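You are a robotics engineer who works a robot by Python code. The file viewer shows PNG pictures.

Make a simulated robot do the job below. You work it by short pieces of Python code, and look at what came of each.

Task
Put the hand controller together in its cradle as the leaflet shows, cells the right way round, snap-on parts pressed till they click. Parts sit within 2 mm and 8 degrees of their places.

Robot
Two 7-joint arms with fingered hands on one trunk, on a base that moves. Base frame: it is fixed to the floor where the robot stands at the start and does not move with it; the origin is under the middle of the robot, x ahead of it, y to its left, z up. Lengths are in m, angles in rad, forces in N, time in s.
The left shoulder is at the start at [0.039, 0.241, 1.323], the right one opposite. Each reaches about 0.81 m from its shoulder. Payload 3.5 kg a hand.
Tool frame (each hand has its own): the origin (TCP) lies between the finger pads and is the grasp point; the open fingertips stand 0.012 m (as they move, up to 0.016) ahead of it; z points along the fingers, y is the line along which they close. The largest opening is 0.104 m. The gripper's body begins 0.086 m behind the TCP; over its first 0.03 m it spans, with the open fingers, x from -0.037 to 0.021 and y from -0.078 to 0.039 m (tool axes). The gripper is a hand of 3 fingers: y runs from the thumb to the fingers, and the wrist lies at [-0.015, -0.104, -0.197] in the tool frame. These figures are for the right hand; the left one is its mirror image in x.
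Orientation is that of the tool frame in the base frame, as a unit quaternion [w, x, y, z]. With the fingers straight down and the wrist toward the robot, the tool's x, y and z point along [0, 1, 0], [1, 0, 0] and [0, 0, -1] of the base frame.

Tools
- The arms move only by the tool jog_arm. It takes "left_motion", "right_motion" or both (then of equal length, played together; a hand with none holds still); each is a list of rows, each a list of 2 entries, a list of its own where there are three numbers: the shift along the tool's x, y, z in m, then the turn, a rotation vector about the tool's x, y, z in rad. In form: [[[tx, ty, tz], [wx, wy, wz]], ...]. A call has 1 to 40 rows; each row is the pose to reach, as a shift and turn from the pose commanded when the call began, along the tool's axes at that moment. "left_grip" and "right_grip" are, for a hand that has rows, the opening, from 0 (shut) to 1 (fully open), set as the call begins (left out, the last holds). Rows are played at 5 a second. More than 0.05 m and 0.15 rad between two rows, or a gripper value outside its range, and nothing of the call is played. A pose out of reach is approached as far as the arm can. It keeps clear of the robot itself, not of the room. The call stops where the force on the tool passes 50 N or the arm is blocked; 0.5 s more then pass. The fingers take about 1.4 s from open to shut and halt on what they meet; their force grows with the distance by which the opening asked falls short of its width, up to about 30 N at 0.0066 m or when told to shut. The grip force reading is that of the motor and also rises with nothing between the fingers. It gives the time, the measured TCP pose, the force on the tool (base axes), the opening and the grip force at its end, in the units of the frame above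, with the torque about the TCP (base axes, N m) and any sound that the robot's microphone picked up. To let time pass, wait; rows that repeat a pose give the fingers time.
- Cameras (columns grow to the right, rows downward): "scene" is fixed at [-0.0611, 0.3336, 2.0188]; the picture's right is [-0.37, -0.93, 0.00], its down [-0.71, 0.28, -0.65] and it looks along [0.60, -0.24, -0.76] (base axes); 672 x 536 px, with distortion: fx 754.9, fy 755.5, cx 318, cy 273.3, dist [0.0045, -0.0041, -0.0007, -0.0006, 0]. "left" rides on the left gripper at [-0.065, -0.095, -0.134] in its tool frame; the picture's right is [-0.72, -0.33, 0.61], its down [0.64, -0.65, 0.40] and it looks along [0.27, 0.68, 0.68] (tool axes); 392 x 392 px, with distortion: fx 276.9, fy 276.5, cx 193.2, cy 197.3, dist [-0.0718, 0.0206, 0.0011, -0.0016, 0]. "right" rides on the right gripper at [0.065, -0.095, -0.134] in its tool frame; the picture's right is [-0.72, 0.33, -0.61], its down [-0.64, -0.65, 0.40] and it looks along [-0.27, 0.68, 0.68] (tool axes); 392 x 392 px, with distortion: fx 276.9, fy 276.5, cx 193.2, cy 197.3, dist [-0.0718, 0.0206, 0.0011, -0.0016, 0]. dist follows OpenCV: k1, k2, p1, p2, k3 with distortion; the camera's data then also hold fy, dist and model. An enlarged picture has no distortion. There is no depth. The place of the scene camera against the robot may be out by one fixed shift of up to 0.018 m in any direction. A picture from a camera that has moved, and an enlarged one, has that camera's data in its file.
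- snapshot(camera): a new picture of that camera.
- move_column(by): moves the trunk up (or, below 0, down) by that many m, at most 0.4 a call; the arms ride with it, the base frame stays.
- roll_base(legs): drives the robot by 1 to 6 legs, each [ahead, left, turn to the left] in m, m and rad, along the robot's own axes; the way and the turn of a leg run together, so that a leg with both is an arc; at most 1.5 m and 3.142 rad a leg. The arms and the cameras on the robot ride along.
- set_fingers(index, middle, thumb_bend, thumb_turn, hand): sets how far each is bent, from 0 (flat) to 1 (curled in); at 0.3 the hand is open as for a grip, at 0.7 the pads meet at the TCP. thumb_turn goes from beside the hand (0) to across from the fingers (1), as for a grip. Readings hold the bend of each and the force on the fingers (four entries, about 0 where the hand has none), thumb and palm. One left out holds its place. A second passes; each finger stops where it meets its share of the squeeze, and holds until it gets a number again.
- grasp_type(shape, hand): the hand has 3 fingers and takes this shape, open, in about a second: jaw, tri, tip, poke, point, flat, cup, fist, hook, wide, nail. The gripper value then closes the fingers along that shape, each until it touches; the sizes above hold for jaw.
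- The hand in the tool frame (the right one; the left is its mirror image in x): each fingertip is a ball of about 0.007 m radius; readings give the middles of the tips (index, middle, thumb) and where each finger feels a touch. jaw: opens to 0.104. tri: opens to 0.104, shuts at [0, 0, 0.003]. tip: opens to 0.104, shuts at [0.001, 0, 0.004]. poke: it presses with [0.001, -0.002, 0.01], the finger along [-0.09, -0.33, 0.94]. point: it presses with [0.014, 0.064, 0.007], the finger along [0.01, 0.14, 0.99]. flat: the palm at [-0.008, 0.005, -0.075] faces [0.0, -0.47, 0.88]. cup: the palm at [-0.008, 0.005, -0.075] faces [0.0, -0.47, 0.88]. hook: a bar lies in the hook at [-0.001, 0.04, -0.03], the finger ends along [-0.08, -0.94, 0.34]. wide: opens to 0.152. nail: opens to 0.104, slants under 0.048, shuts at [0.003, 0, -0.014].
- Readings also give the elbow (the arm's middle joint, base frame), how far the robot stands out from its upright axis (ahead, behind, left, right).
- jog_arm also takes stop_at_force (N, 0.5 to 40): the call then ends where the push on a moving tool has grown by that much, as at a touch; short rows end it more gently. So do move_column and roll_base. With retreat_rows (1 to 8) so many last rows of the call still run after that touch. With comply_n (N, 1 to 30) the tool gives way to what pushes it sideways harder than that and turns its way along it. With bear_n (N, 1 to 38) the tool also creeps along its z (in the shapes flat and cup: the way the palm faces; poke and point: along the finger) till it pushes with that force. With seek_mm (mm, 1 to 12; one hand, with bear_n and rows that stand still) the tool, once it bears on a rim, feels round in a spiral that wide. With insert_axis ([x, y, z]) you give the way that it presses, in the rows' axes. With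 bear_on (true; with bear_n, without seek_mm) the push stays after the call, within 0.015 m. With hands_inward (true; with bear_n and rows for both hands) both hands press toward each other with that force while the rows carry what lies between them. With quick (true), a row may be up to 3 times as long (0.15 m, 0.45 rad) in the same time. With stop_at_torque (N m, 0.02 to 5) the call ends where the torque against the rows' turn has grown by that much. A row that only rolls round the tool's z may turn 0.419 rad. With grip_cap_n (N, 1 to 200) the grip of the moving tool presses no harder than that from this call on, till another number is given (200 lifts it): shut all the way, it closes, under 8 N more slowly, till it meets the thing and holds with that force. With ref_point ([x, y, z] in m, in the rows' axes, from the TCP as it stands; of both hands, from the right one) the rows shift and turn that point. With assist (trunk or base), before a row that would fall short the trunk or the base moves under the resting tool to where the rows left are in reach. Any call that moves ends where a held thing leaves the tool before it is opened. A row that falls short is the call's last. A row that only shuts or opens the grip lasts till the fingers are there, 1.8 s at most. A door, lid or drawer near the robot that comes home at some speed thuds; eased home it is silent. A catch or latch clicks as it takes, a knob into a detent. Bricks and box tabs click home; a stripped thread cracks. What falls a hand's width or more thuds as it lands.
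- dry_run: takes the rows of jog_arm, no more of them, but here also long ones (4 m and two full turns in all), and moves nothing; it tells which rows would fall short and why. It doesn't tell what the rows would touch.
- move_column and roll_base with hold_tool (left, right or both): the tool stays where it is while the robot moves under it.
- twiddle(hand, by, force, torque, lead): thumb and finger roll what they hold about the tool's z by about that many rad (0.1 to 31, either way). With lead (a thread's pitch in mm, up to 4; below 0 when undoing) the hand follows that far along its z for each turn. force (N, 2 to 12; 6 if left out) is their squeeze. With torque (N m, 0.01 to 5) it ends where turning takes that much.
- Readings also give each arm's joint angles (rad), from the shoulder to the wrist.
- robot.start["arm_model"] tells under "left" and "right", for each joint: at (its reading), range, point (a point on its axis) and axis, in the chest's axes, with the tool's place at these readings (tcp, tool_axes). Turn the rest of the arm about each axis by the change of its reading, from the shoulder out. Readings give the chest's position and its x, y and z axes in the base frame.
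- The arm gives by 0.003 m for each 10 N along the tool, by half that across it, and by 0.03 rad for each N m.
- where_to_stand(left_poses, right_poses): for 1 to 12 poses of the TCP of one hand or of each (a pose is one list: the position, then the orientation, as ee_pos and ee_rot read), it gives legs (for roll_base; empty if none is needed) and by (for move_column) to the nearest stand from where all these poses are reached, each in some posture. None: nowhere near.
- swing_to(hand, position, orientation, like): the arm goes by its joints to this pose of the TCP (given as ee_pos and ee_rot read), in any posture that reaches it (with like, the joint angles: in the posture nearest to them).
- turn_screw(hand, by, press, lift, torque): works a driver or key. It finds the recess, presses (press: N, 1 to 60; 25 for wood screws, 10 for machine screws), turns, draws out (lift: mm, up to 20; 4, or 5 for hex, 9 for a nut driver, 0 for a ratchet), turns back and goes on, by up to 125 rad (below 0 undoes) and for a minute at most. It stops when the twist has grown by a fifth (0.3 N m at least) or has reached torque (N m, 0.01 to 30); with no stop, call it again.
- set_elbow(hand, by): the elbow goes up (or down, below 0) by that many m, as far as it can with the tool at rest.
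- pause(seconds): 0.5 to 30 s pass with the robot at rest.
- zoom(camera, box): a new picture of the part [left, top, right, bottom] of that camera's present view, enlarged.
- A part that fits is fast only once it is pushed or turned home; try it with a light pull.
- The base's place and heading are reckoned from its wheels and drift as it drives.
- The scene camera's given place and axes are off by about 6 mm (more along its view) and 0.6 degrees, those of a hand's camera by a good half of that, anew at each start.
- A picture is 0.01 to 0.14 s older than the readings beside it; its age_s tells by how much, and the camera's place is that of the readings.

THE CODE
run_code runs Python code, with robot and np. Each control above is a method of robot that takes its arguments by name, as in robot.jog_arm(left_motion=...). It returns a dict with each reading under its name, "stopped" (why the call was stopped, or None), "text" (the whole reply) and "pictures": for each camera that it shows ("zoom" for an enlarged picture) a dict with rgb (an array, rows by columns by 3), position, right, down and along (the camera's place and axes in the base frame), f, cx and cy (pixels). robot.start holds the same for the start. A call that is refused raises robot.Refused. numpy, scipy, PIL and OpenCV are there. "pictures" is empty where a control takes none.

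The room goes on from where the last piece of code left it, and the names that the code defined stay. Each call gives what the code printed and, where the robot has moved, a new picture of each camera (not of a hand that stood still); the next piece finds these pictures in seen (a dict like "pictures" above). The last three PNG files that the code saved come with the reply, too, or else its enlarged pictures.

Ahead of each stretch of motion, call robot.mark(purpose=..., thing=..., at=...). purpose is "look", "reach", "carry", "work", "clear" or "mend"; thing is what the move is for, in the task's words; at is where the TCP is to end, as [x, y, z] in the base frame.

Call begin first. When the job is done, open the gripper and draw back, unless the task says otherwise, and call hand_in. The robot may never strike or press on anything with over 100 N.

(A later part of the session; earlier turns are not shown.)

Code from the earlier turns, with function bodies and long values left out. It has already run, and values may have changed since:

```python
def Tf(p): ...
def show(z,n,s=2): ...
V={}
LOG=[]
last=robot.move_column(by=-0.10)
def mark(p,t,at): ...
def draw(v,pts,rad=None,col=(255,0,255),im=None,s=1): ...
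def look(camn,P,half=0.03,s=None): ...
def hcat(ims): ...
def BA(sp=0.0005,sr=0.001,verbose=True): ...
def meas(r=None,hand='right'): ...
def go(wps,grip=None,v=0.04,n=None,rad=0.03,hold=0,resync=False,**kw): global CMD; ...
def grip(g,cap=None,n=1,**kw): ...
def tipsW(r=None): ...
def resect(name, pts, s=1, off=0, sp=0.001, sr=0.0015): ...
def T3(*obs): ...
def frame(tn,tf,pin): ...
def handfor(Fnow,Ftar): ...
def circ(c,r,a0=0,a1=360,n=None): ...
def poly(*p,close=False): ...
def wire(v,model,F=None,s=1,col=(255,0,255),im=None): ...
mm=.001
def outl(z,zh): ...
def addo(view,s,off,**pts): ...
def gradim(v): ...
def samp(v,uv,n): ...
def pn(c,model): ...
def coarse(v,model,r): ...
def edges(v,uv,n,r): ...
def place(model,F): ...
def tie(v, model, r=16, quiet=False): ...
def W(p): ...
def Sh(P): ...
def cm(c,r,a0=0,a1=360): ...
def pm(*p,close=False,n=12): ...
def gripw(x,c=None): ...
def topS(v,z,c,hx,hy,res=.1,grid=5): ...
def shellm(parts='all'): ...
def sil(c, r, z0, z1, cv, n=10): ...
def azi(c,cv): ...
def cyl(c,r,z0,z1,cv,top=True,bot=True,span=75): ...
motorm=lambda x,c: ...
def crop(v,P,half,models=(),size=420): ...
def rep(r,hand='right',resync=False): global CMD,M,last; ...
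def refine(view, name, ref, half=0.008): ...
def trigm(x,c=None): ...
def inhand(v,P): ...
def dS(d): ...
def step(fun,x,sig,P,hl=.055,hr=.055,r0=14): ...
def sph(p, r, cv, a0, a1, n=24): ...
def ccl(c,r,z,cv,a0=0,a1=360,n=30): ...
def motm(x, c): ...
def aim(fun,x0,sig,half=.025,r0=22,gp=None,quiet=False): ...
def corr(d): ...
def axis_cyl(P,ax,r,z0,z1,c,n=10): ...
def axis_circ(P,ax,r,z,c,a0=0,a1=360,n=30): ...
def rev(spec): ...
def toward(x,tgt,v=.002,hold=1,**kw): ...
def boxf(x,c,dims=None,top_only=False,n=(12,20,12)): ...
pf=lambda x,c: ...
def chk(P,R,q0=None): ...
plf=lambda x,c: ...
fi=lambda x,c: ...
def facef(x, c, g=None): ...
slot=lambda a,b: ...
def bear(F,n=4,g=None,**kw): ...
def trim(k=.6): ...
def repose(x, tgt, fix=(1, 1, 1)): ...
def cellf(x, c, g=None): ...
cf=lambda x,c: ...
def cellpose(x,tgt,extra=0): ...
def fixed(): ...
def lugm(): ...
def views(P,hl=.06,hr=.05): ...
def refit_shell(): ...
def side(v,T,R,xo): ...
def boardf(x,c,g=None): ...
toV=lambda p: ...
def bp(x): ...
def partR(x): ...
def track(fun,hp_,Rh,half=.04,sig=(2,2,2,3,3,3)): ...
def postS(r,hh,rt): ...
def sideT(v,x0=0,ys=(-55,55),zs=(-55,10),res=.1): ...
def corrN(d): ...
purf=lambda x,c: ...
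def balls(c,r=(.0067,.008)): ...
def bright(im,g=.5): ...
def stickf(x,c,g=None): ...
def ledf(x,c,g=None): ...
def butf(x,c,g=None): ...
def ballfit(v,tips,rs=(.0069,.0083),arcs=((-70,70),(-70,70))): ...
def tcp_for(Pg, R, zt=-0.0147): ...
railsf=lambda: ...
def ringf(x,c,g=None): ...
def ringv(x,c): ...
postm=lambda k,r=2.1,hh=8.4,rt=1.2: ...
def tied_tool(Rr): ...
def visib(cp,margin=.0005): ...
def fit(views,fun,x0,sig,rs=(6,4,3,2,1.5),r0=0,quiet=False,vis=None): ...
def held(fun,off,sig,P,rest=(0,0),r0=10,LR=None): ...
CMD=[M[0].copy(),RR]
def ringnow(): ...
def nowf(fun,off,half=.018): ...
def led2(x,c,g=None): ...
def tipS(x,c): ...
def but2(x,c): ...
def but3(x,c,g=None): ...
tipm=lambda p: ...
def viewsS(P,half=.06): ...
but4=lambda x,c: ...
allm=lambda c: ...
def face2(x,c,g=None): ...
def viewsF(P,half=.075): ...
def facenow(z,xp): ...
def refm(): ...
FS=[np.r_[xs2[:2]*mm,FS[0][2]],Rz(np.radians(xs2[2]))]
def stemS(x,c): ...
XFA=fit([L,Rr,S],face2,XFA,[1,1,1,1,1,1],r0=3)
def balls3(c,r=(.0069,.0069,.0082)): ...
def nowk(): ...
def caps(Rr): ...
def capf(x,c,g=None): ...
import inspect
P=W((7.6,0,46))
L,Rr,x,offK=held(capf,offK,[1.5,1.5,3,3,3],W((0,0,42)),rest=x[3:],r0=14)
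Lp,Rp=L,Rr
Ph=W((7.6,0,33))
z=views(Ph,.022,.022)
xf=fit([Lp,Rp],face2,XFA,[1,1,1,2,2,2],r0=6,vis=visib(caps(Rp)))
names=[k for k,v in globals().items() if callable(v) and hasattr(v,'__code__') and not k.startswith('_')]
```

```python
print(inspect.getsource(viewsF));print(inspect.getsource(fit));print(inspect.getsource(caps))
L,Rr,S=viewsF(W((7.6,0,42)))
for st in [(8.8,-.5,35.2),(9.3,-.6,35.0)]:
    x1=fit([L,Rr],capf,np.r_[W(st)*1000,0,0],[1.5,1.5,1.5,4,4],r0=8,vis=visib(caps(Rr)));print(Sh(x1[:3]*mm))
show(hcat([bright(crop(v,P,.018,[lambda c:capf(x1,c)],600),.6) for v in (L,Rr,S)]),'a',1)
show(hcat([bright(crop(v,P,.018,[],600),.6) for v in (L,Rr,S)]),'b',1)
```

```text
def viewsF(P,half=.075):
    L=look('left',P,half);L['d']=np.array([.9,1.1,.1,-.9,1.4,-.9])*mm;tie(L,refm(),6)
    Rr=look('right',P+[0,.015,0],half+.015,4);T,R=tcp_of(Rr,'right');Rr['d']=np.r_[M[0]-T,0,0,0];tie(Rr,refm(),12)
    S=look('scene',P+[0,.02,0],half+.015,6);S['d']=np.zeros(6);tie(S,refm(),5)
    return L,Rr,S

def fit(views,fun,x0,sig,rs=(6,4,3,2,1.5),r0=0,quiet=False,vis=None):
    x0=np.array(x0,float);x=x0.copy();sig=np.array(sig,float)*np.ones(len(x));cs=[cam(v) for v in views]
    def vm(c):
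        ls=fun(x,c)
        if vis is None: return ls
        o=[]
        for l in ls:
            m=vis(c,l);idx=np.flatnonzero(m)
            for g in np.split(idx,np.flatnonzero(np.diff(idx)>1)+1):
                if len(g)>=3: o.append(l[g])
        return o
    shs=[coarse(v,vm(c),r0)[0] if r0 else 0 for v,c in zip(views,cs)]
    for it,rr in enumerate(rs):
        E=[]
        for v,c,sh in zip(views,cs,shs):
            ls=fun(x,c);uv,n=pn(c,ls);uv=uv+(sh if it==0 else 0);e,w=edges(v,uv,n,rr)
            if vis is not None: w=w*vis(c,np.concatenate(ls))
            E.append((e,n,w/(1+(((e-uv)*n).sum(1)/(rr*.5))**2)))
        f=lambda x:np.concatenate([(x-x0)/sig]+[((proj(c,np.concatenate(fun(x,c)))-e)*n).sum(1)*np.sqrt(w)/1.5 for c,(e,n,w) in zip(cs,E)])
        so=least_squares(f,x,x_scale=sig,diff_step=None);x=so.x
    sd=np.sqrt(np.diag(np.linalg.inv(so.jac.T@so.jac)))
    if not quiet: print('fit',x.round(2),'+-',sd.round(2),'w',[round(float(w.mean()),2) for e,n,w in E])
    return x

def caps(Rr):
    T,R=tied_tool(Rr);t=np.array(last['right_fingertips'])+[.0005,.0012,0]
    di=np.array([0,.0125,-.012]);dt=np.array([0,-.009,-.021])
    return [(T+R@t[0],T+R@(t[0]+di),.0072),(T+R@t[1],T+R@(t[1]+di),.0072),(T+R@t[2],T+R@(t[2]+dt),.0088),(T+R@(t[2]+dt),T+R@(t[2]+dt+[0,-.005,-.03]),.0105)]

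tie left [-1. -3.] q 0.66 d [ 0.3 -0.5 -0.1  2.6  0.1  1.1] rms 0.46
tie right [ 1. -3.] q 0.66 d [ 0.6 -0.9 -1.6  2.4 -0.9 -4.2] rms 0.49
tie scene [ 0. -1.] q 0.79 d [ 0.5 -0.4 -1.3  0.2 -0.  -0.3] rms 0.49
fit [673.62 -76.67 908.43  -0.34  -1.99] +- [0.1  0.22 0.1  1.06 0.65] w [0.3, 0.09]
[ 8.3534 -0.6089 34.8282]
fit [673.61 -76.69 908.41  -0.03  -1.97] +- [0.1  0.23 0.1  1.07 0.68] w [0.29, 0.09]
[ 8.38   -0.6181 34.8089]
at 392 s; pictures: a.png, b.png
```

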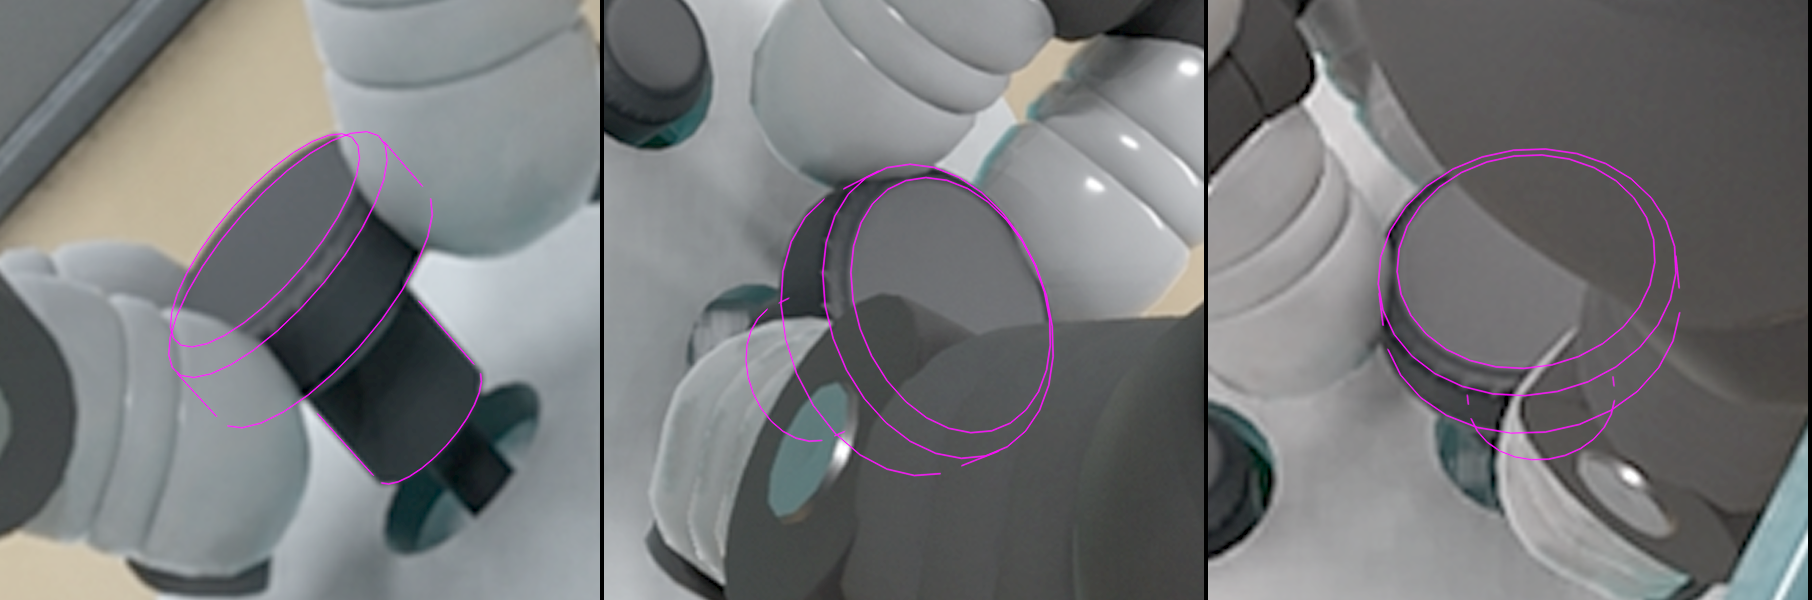

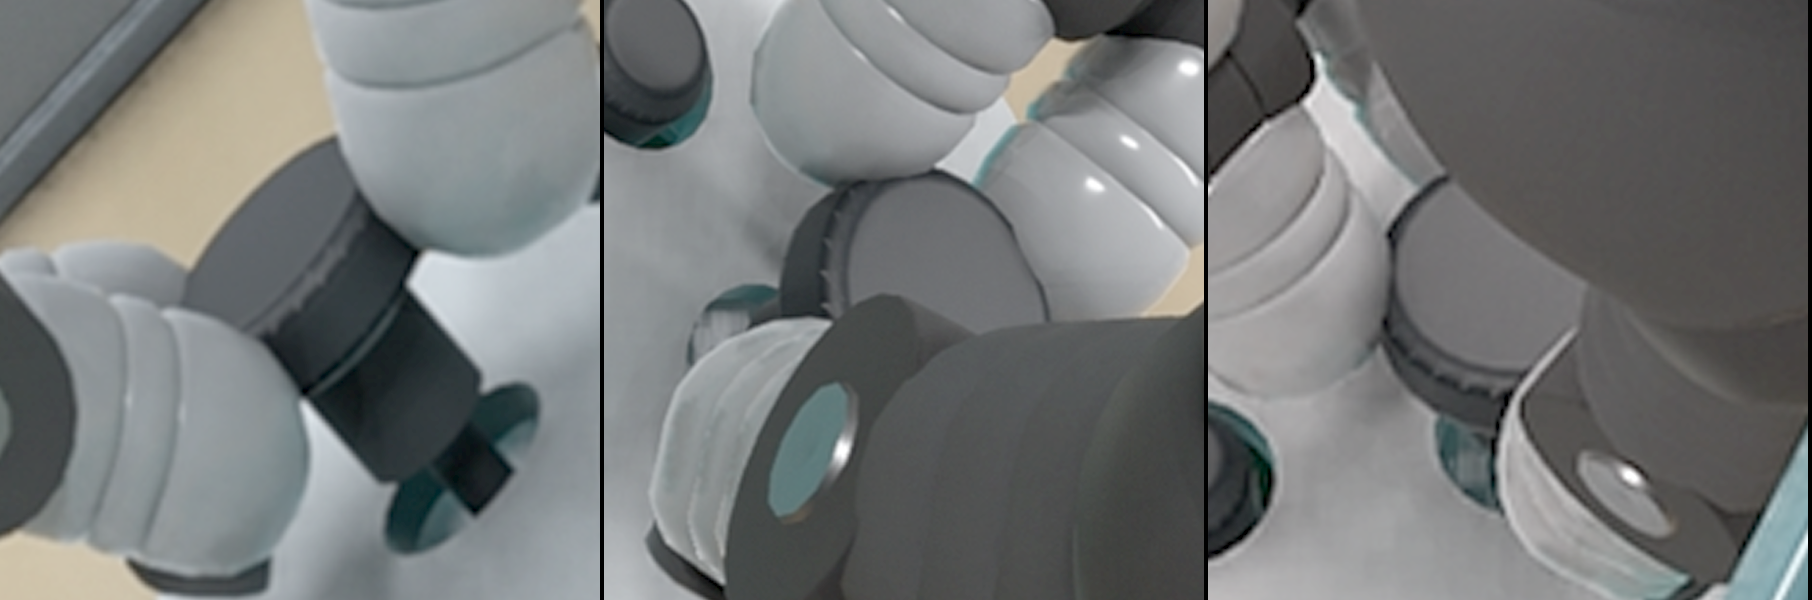

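```python
mark('mend','stick module',(0.674,-0.0738,0.921))
d=dS((-0.4,0.5,0))
go([(CMD[0]+d+[0,0,-.0012],CMD[1]),(CMD[0]+d+[0,0,-.004],CMD[1])],n=5,rad=.0005,hold=1,stop_at_force=3.0)
def capnow(st,r0=8):
    L,Rr,S=viewsF(W((7.6,0,42)))
    x1=fit([L,Rr],capf,np.r_[W(st)*1000,0,0],[1.5,1.5,1.5,4,4],r0=r0,vis=visib(caps(Rr)));print(Sh(x1[:3]*mm))
    show(hcat([bright(crop(v,P,.018,[lambda c:capf(x1,c)],600),.6) for v in (L,Rr,S)]),'a',1)
    return x1
x=capnow((8,0,33))
```

```text
t 393.4 meas [674.5, -74.3, 922.2] [-0.2, -3.2, 0.1] cmd [674.7, -73.9, 923.9] F [-0.9, 0.2, 2.2] open 0.0098 grip 4.7 [2.4, 3.8, 0.0, 0.1, 5.2, 0.0]
   tips [[6.3, 8.7, 4.4], [-12.2, 11.2, 3.9], [0.0, -14.2, 2.8]] touch [[1.4, 6.2, 4.1], [-8.8, 6.1, 4.5], [-1.5, -9.5, 3.1]] q [1.57, 0.11, -1.82, 1.8, 0.72, -1.56, 1.91]
tie left [1. 0.] q 0.74 d [ 0.4  1.2 -0.1 -1.4  0.3  0.3] rms 0.42
tie right [5. 0.] q 0.69 d [ 0.4  0.2 -0.3 -1.  -0.9  0.1] rms 0.44
tie scene [0. 0.] q 0.82 d [-0.   0.1  0.1 -0.1  0.   0.1] rms 0.37
fit [673.76 -76.27 907.31  -1.02  -0.99] +- [0.11 0.23 0.1  0.95 0.68] w [0.27, 0.11]
[ 7.9529 -0.4618 33.7112]
at 393 s; pictures: scene, right, a.png
```

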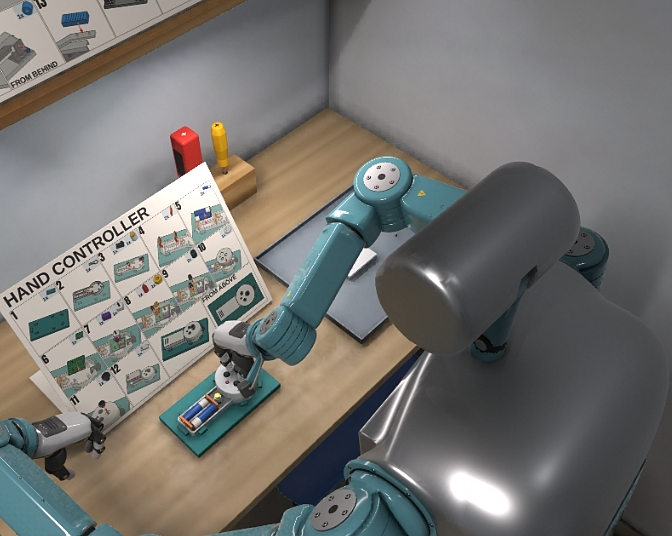

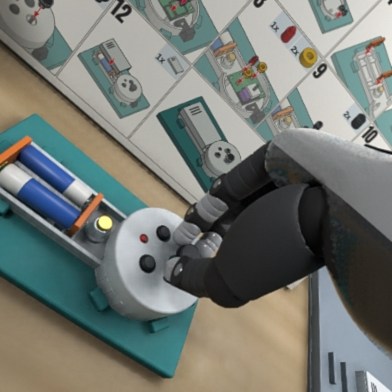

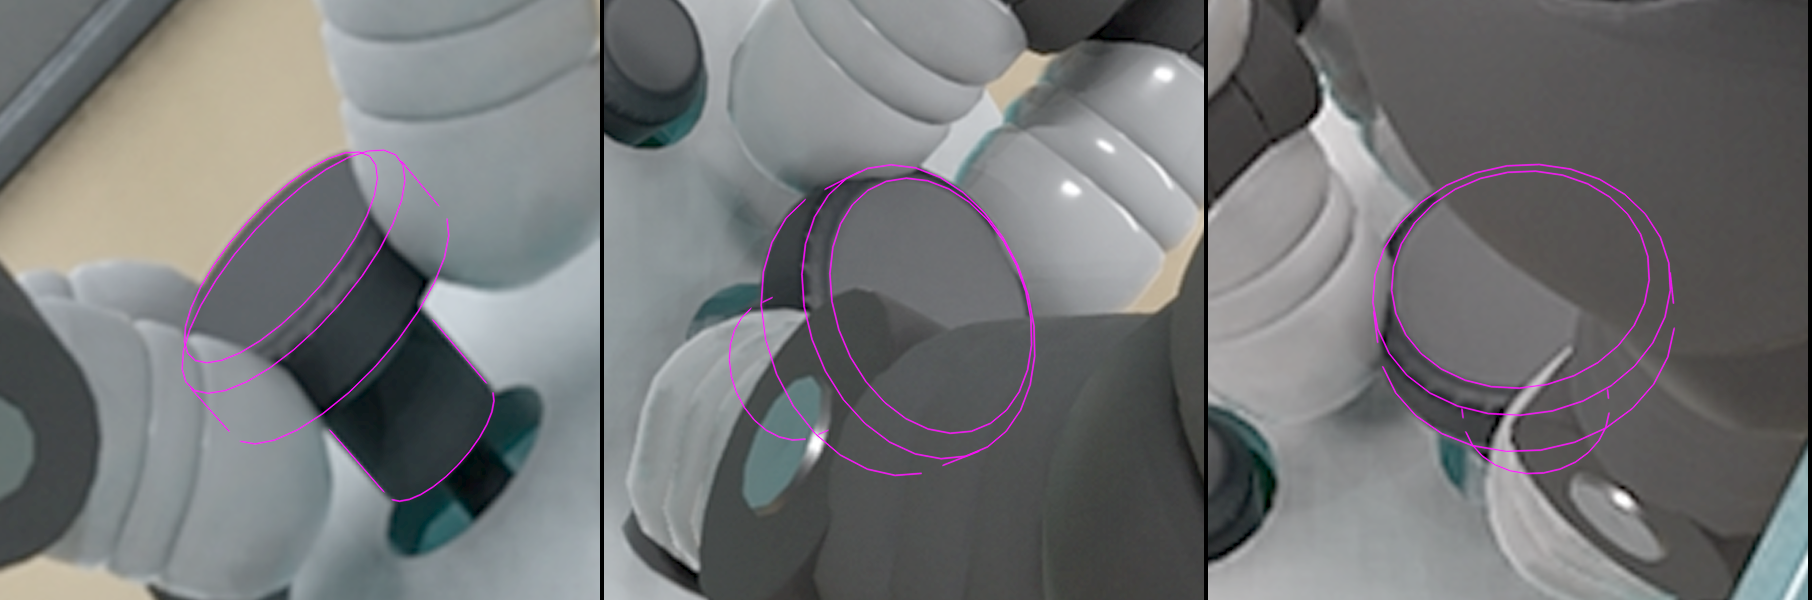

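```python
r=bear(4,4)
x=capnow((8,0,33))
```

```text
t 394.4 meas [674.6, -74.2, 921.1] [-0.2, -3.3, 0.1] cmd [674.7, -73.9, 923.9] F [0.3, 0.2, 2.3] open 0.0091 grip 6.2 [2.8, 4.9, 0.0, 0.0, 6.1, 0.0]
   tips [[6.3, 8.7, 4.4], [-11.6, 11.1, 4.0], [0.0, -14.2, 2.8]] touch [[2.2, 4.4, 4.4], [-8.2, 7.3, 4.5], [-0.4, -8.8, 3.2]] q [1.56, 0.1, -1.82, 1.8, 0.71, -1.56, 1.91]
tie left [1. 0.] q 0.74 d [ 0.4  1.2 -0.  -1.4  0.3  0.3] rms 0.43
tie right [5. 0.] q 0.67 d [-0.3  0.6 -1.3 -0.7 -0.2 -0.3] rms 0.43
tie scene [0. 0.] q 0.82 d [-0.   0.1  0.1 -0.   0.   0.1] rms 0.40
fit [673.69 -76.17 906.02  -0.19  -0.39] +- [0.12 0.24 0.11 1.1  0.69] w [0.23, 0.12]
[ 7.8553 -0.5354 32.4163]
at 394 s; pictures: scene, a.png
```

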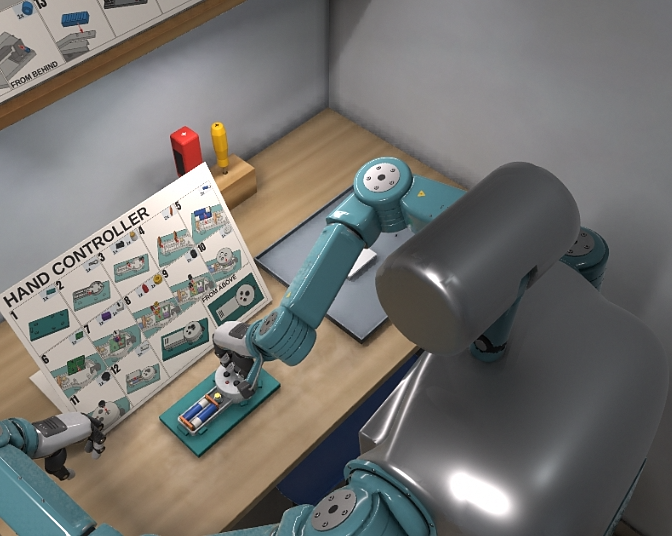

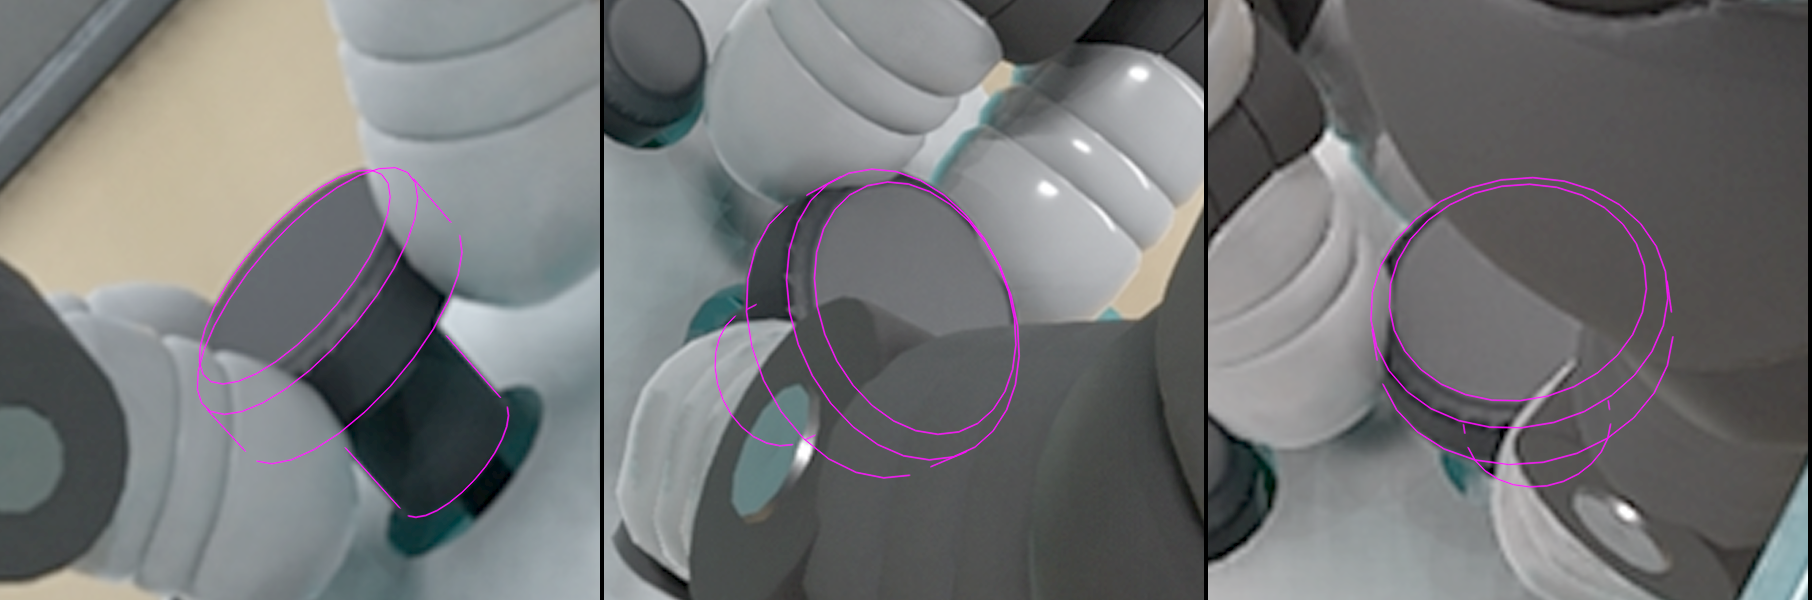

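```python
print(last['right_wrist_force'],last['right_wrist_torque'])
r=bear(4,4)
print(last['right_wrist_force'],last['right_wrist_torque'])
```

```text
[-0.1, -0.4, 2.9] [-0.02, 0.0, 0.02]
t 395.4 meas [674.8, -73.8, 920.6] [-0.2, -3.3, 0.1] cmd [674.6, -74.2, 919.9] F [0.0, 0.2, 3.7] open 0.0091 grip 6.7 [2.8, 5.1, 0.1, 0.0, 6.4, 0.1]
   tips [[6.2, 8.2, 4.3], [-11.6, 11.1, 4.0], [0.0, -14.2, 2.8]] touch [[2.5, 5.3, 3.8], [-7.5, 6.7, 4.1], [-1.2, -8.7, 3.1]] q [1.56, 0.1, -1.82, 1.8, 0.71, -1.56, 1.91]
[0.4, -0.1, 3.8] [-0.03, -0.01, 0.0]
at 395 s; pictures: scene
```

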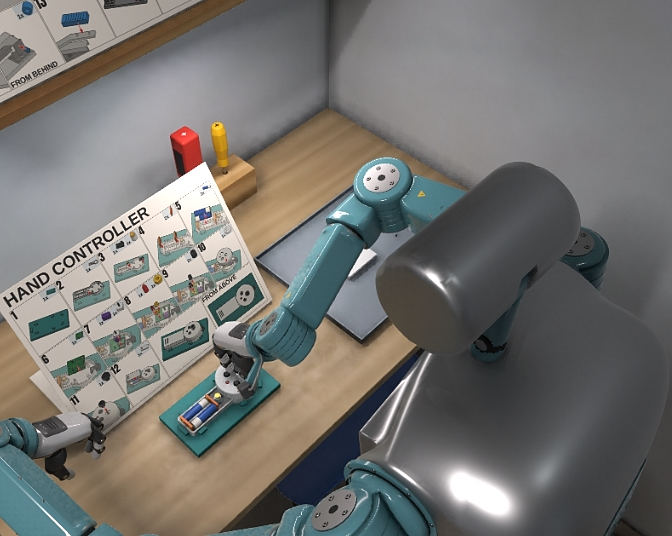

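```python
r=bear(5.5,5)
print(last['right_wrist_force'],last['right_wrist_torque'])
L,Rr=views(W((7.6,0,45)),.055,.055)
x=fit([L,Rr],capf,x,[1.5,1.5,1.5,3,3],r0=0,vis=visib(caps(Rr)));print(Sh(x[:3]*mm))
show(hcat([crop(v,P,.03,[lambda c:capf(x,c)],700) for v in (L,Rr)]),'a',1)
```

```text
t 396.7 meas [674.6, -73.6, 920.0] [-0.2, -3.3, 0.1] cmd [674.8, -73.8, 919.4] F [0.0, -0.0, 4.8] open 0.0091 grip 6.2 [2.8, 5.2, 0.0, 0.0, 6.9, 0.1]
   tips [[6.2, 8.2, 4.3], [-11.6, 11.1, 4.0], [0.0, -14.2, 2.8]] touch [[2.0, 4.5, 3.8], [-8.1, 6.8, 4.2], [-0.6, -9.3, 2.4]] q [1.56, 0.1, -1.82, 1.8, 0.71, -1.56, 1.91]
[0.3, 0.6, 5.7] [-0.02, -0.01, -0.04]
tie right [5. 1.] q 0.35 d [ 0.9 -0.5  0.3 -0.7 -0.9 -0. ] rms 0.45
fit [673.91 -76.02 905.88  -1.29   0.52] +- [0.14 0.21 0.1  0.9  0.64] w [0.21, 0.1]
[ 7.7087 -0.3143 32.2814]
at 397 s; pictures: scene, a.png
```

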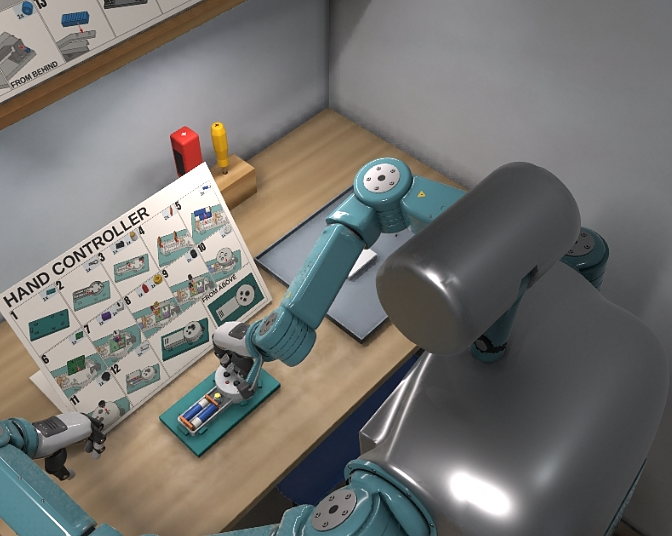

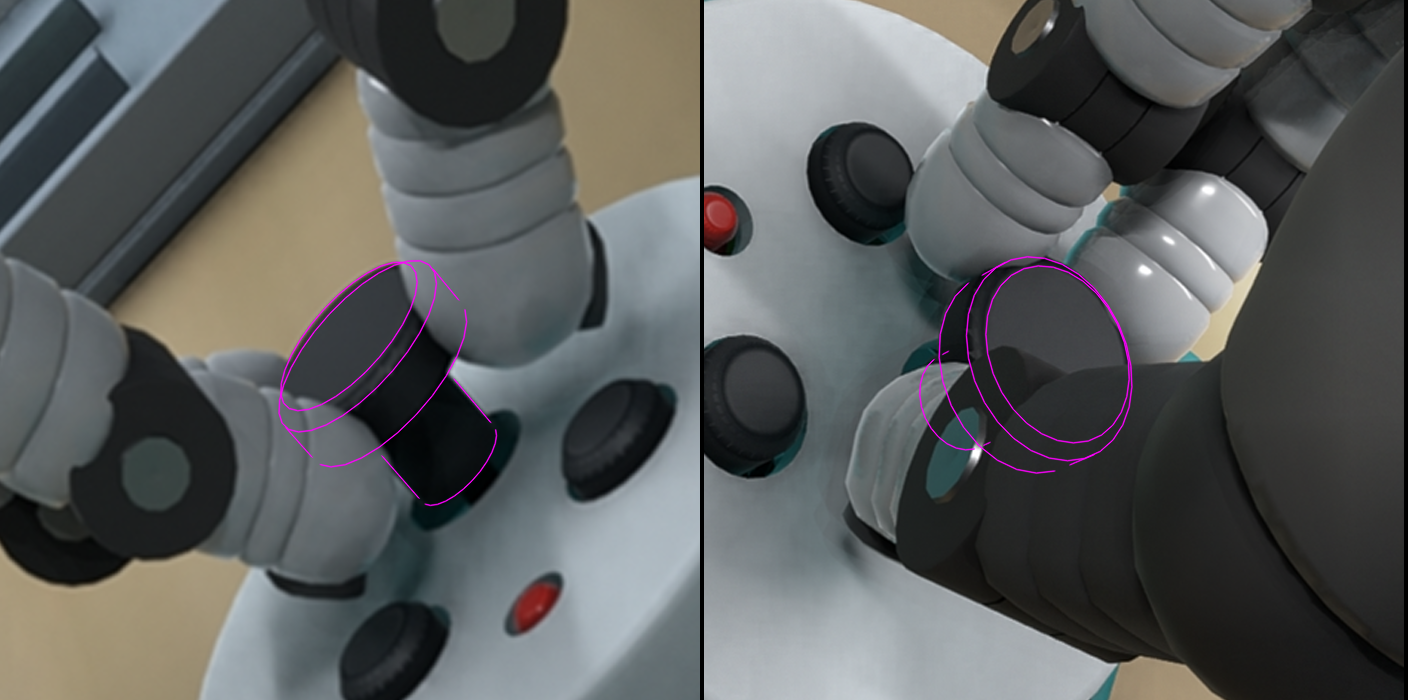

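```python
CMD[0]=M[0].copy()+[0,-.0002,0.0002]
go([(CMD[0]+[0,0,.001],CMD[1])],grip=0.22,n=2,hold=1)
L,Rr=views(W((7.6,0,45)),.055,.055)
x=fit([L,Rr],capf,x,[1.5,1.5,1.5,3,3],r0=6,vis=visib(caps(Rr)));print(Sh(x[:3]*mm))
T,R=tied_tool(Rr);print('in hand',(R.T@(x[:3]*mm-T)*1000).round(2))
show(hcat([crop(v,P,.03,[lambda c:capf(x,c)],700) for v in (L,Rr)]),'a',1)
```

```text
t 399.1 meas [675.0, -74.6, 918.3] [-0.2, -3.2, 0.1] cmd [674.6, -73.8, 921.2] F [-0.0, 0.2, -0.4] open 0.0223 grip 0.0 [0.0, 0.1, 0.0, 0.1, 0.1, 0.0]
   tips [[6.7, 18.7, 3.9], [-11.1, 18.7, 4.1], [-0.7, -19.5, 3.0]] touch [] q [1.56, 0.11, -1.82, 1.8, 0.71, -1.55, 1.91]
tie right [5. 3.] q 0.38 d [ 0.6  0.4 -0.4 -0.2 -0.6  0.2] rms 0.50
fit [674.24 -76.58 906.22  -0.48  -0.61] +- [0.08 0.09 0.06 0.37 0.35] w [0.61, 0.33]
[ 8.2641  0.0176 32.6233]
in hand [-2.74 -2.01 11.3 ]
at 399 s; pictures: scene, right, a.png
```

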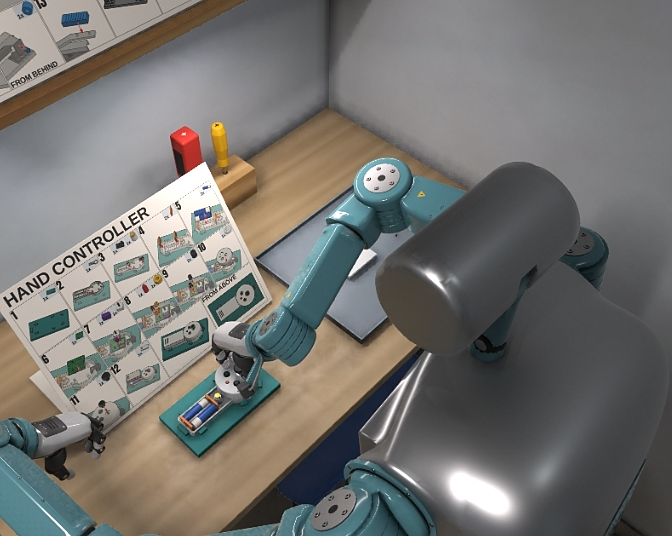

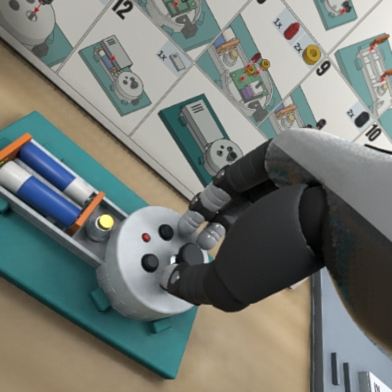

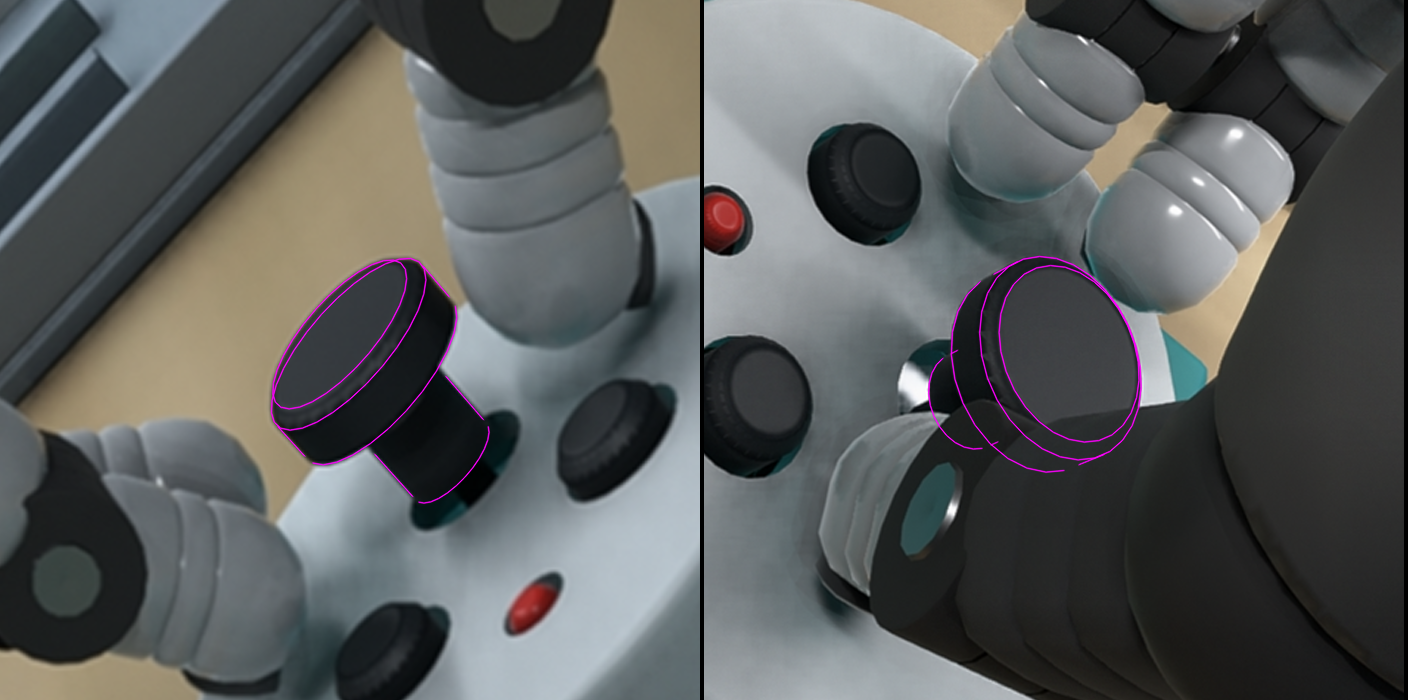

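```python
Pm=W((-8,0,31))
a=[bright(crop(v,Pm,.024,[lambda c:face2(XFA,c)],600),.6) for v in (Lp,L)]
b=[bright(crop(v,Pm,.024,[lambda c:face2(XFA,c)],600),.6) for v in (Rp,Rr)]
show(np.vstack([hcat(a),hcat(b)]),'a',1)
```

```text
at 399 s; pictures: a.png
```

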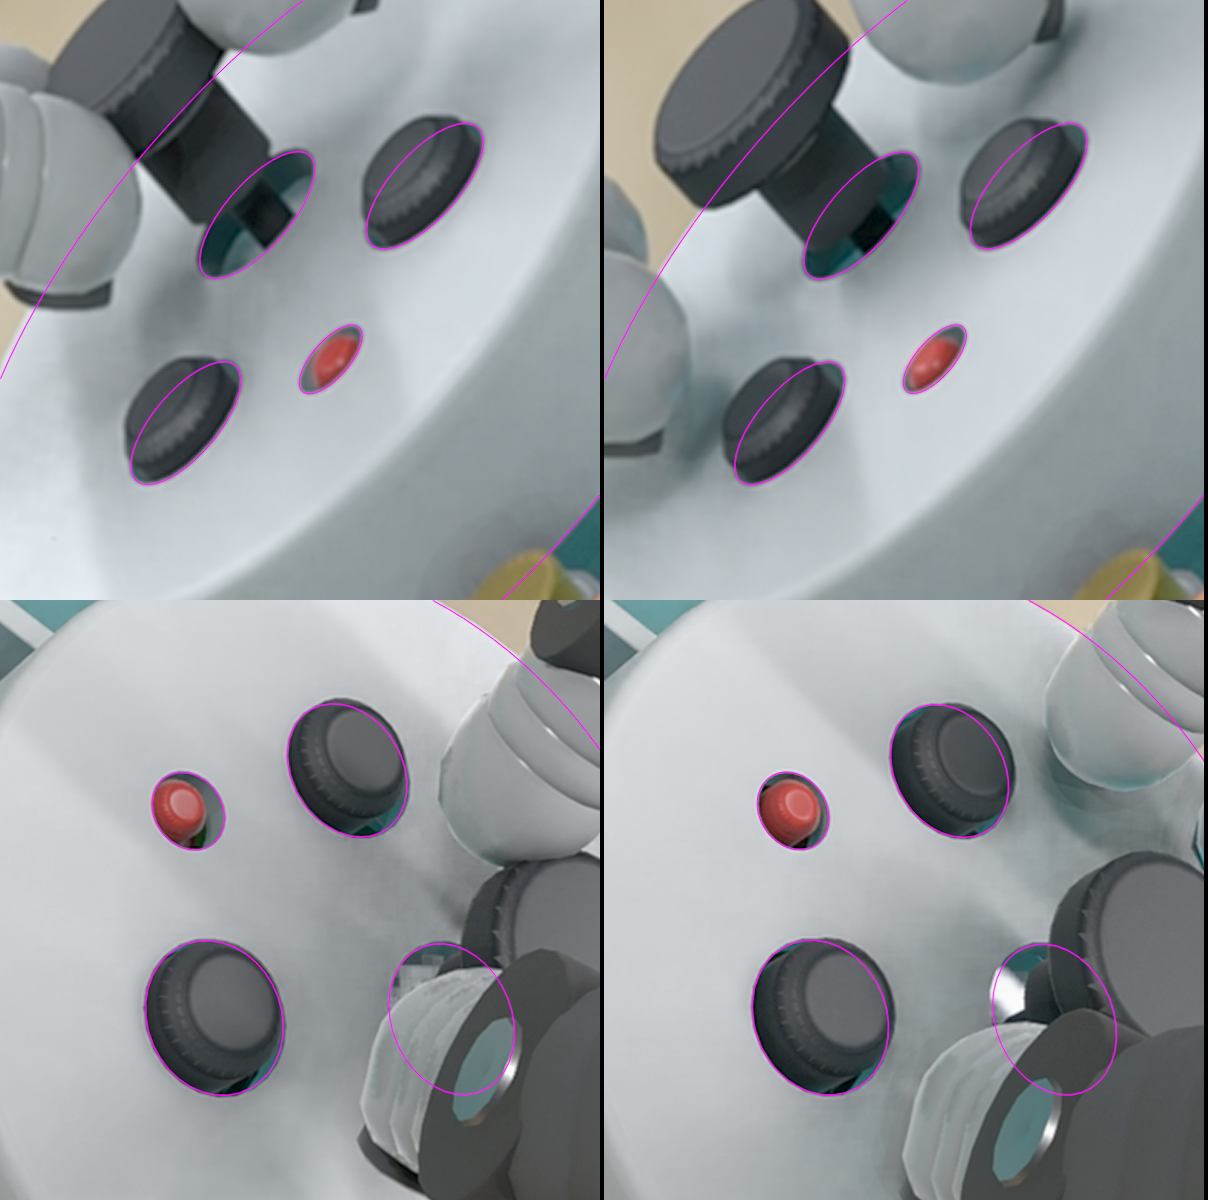

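```python
z2=views(Ph,.022,.022)
def holem(c,zz=29.3): return [axis_circ(W((8.23,-0.22,0)),np.array([0,0,1.]),6.25,zz,c,-180,180,60)]
def modm(dz,cx=7.85,cy=0): return place(pm((cx-7.8,cy-7.8,25.9+dz),(cx+7.8,cy-7.8,25.9+dz),(cx+7.8,cy+7.8,25.9+dz),(cx-7.8,cy+7.8,25.9+dz),close=True),FS)
Pq=W((8,0,31))
def enh(im): 
    return (np.clip((np.asarray(im,float)/255)**.55*1.5-.25,0,1)*255).astype(np.uint8)
a=[enh(crop(v,Pq,.009,[],600)) for v in (z[0],z2[0])]
b=[enh(crop(v,Pq,.009,[lambda c:holem(c),lambda c:modm(dz)],600)) for v,dz in ((z[0],2.1),(z2[0],0))]
show(np.vstack([hcat(a),hcat(b)]),'a',1)
a=[enh(crop(v,Pq,.009,[],600)) for v in (z[1],z2[1])]
b=[enh(crop(v,Pq,.009,[lambda c:holem(c),lambda c:modm(dz)],600)) for v,dz in ((z[1],2.1),(z2[1],0))]
show(np.vstack([hcat(a),hcat(b)]),'b',1)
# earlier picture of the module
print([ (k,V[k].get('cam')) for k in V])
```

```text
tie right [5. 3.] q 0.30 d [ 0.5  0.4 -0.1  0.3 -0.1 -0. ] rms 0.46
[('R0', 'right'), ('L0', 'left'), ('R1', 'right'), ('L1', 'left'), ('R2', 'right'), ('L2', 'left'), ('A', 'scene'), ('B', 'scene'), ('C', 'scene'), ('D', 'scene'), ('SL', 'scene'), ('R3', 'right'), ('L3', 'left'), ('S3', 'scene'), ('L3b', 'left'), ('R4', 'right'), ('R5', 'right'), ('R6', 'right'), ('R7', 'right'), ('L7', 'left'), ('S7', 'scene'), ('L8', 'left'), ('R8', 'right'), ('L9', 'left'), ('R9', 'right'), ('L10', 'left'), ('R10', 'right'), ('R10b', 'right'), ('S10', 'scene'), ('L11', 'left'), ('R11', 'right'), ('S11', 'scene'), ('R12', 'right'), ('L12', 'left'), ('R12b', 'right'), ('R13', 'right'), ('L13', 'left'), ('R14', 'right'), ('R15', 'right'), ('R16', 'right'), ('S16', 'scene'), ('R17', 'right'), ('S20', 'scene'), ('L20', 'left'), ('R20', 'right'), ('R21', 'right'), ('R22', 'right'), ('R23', 'right')]
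at 399 s; pictures: a.png, b.png
```

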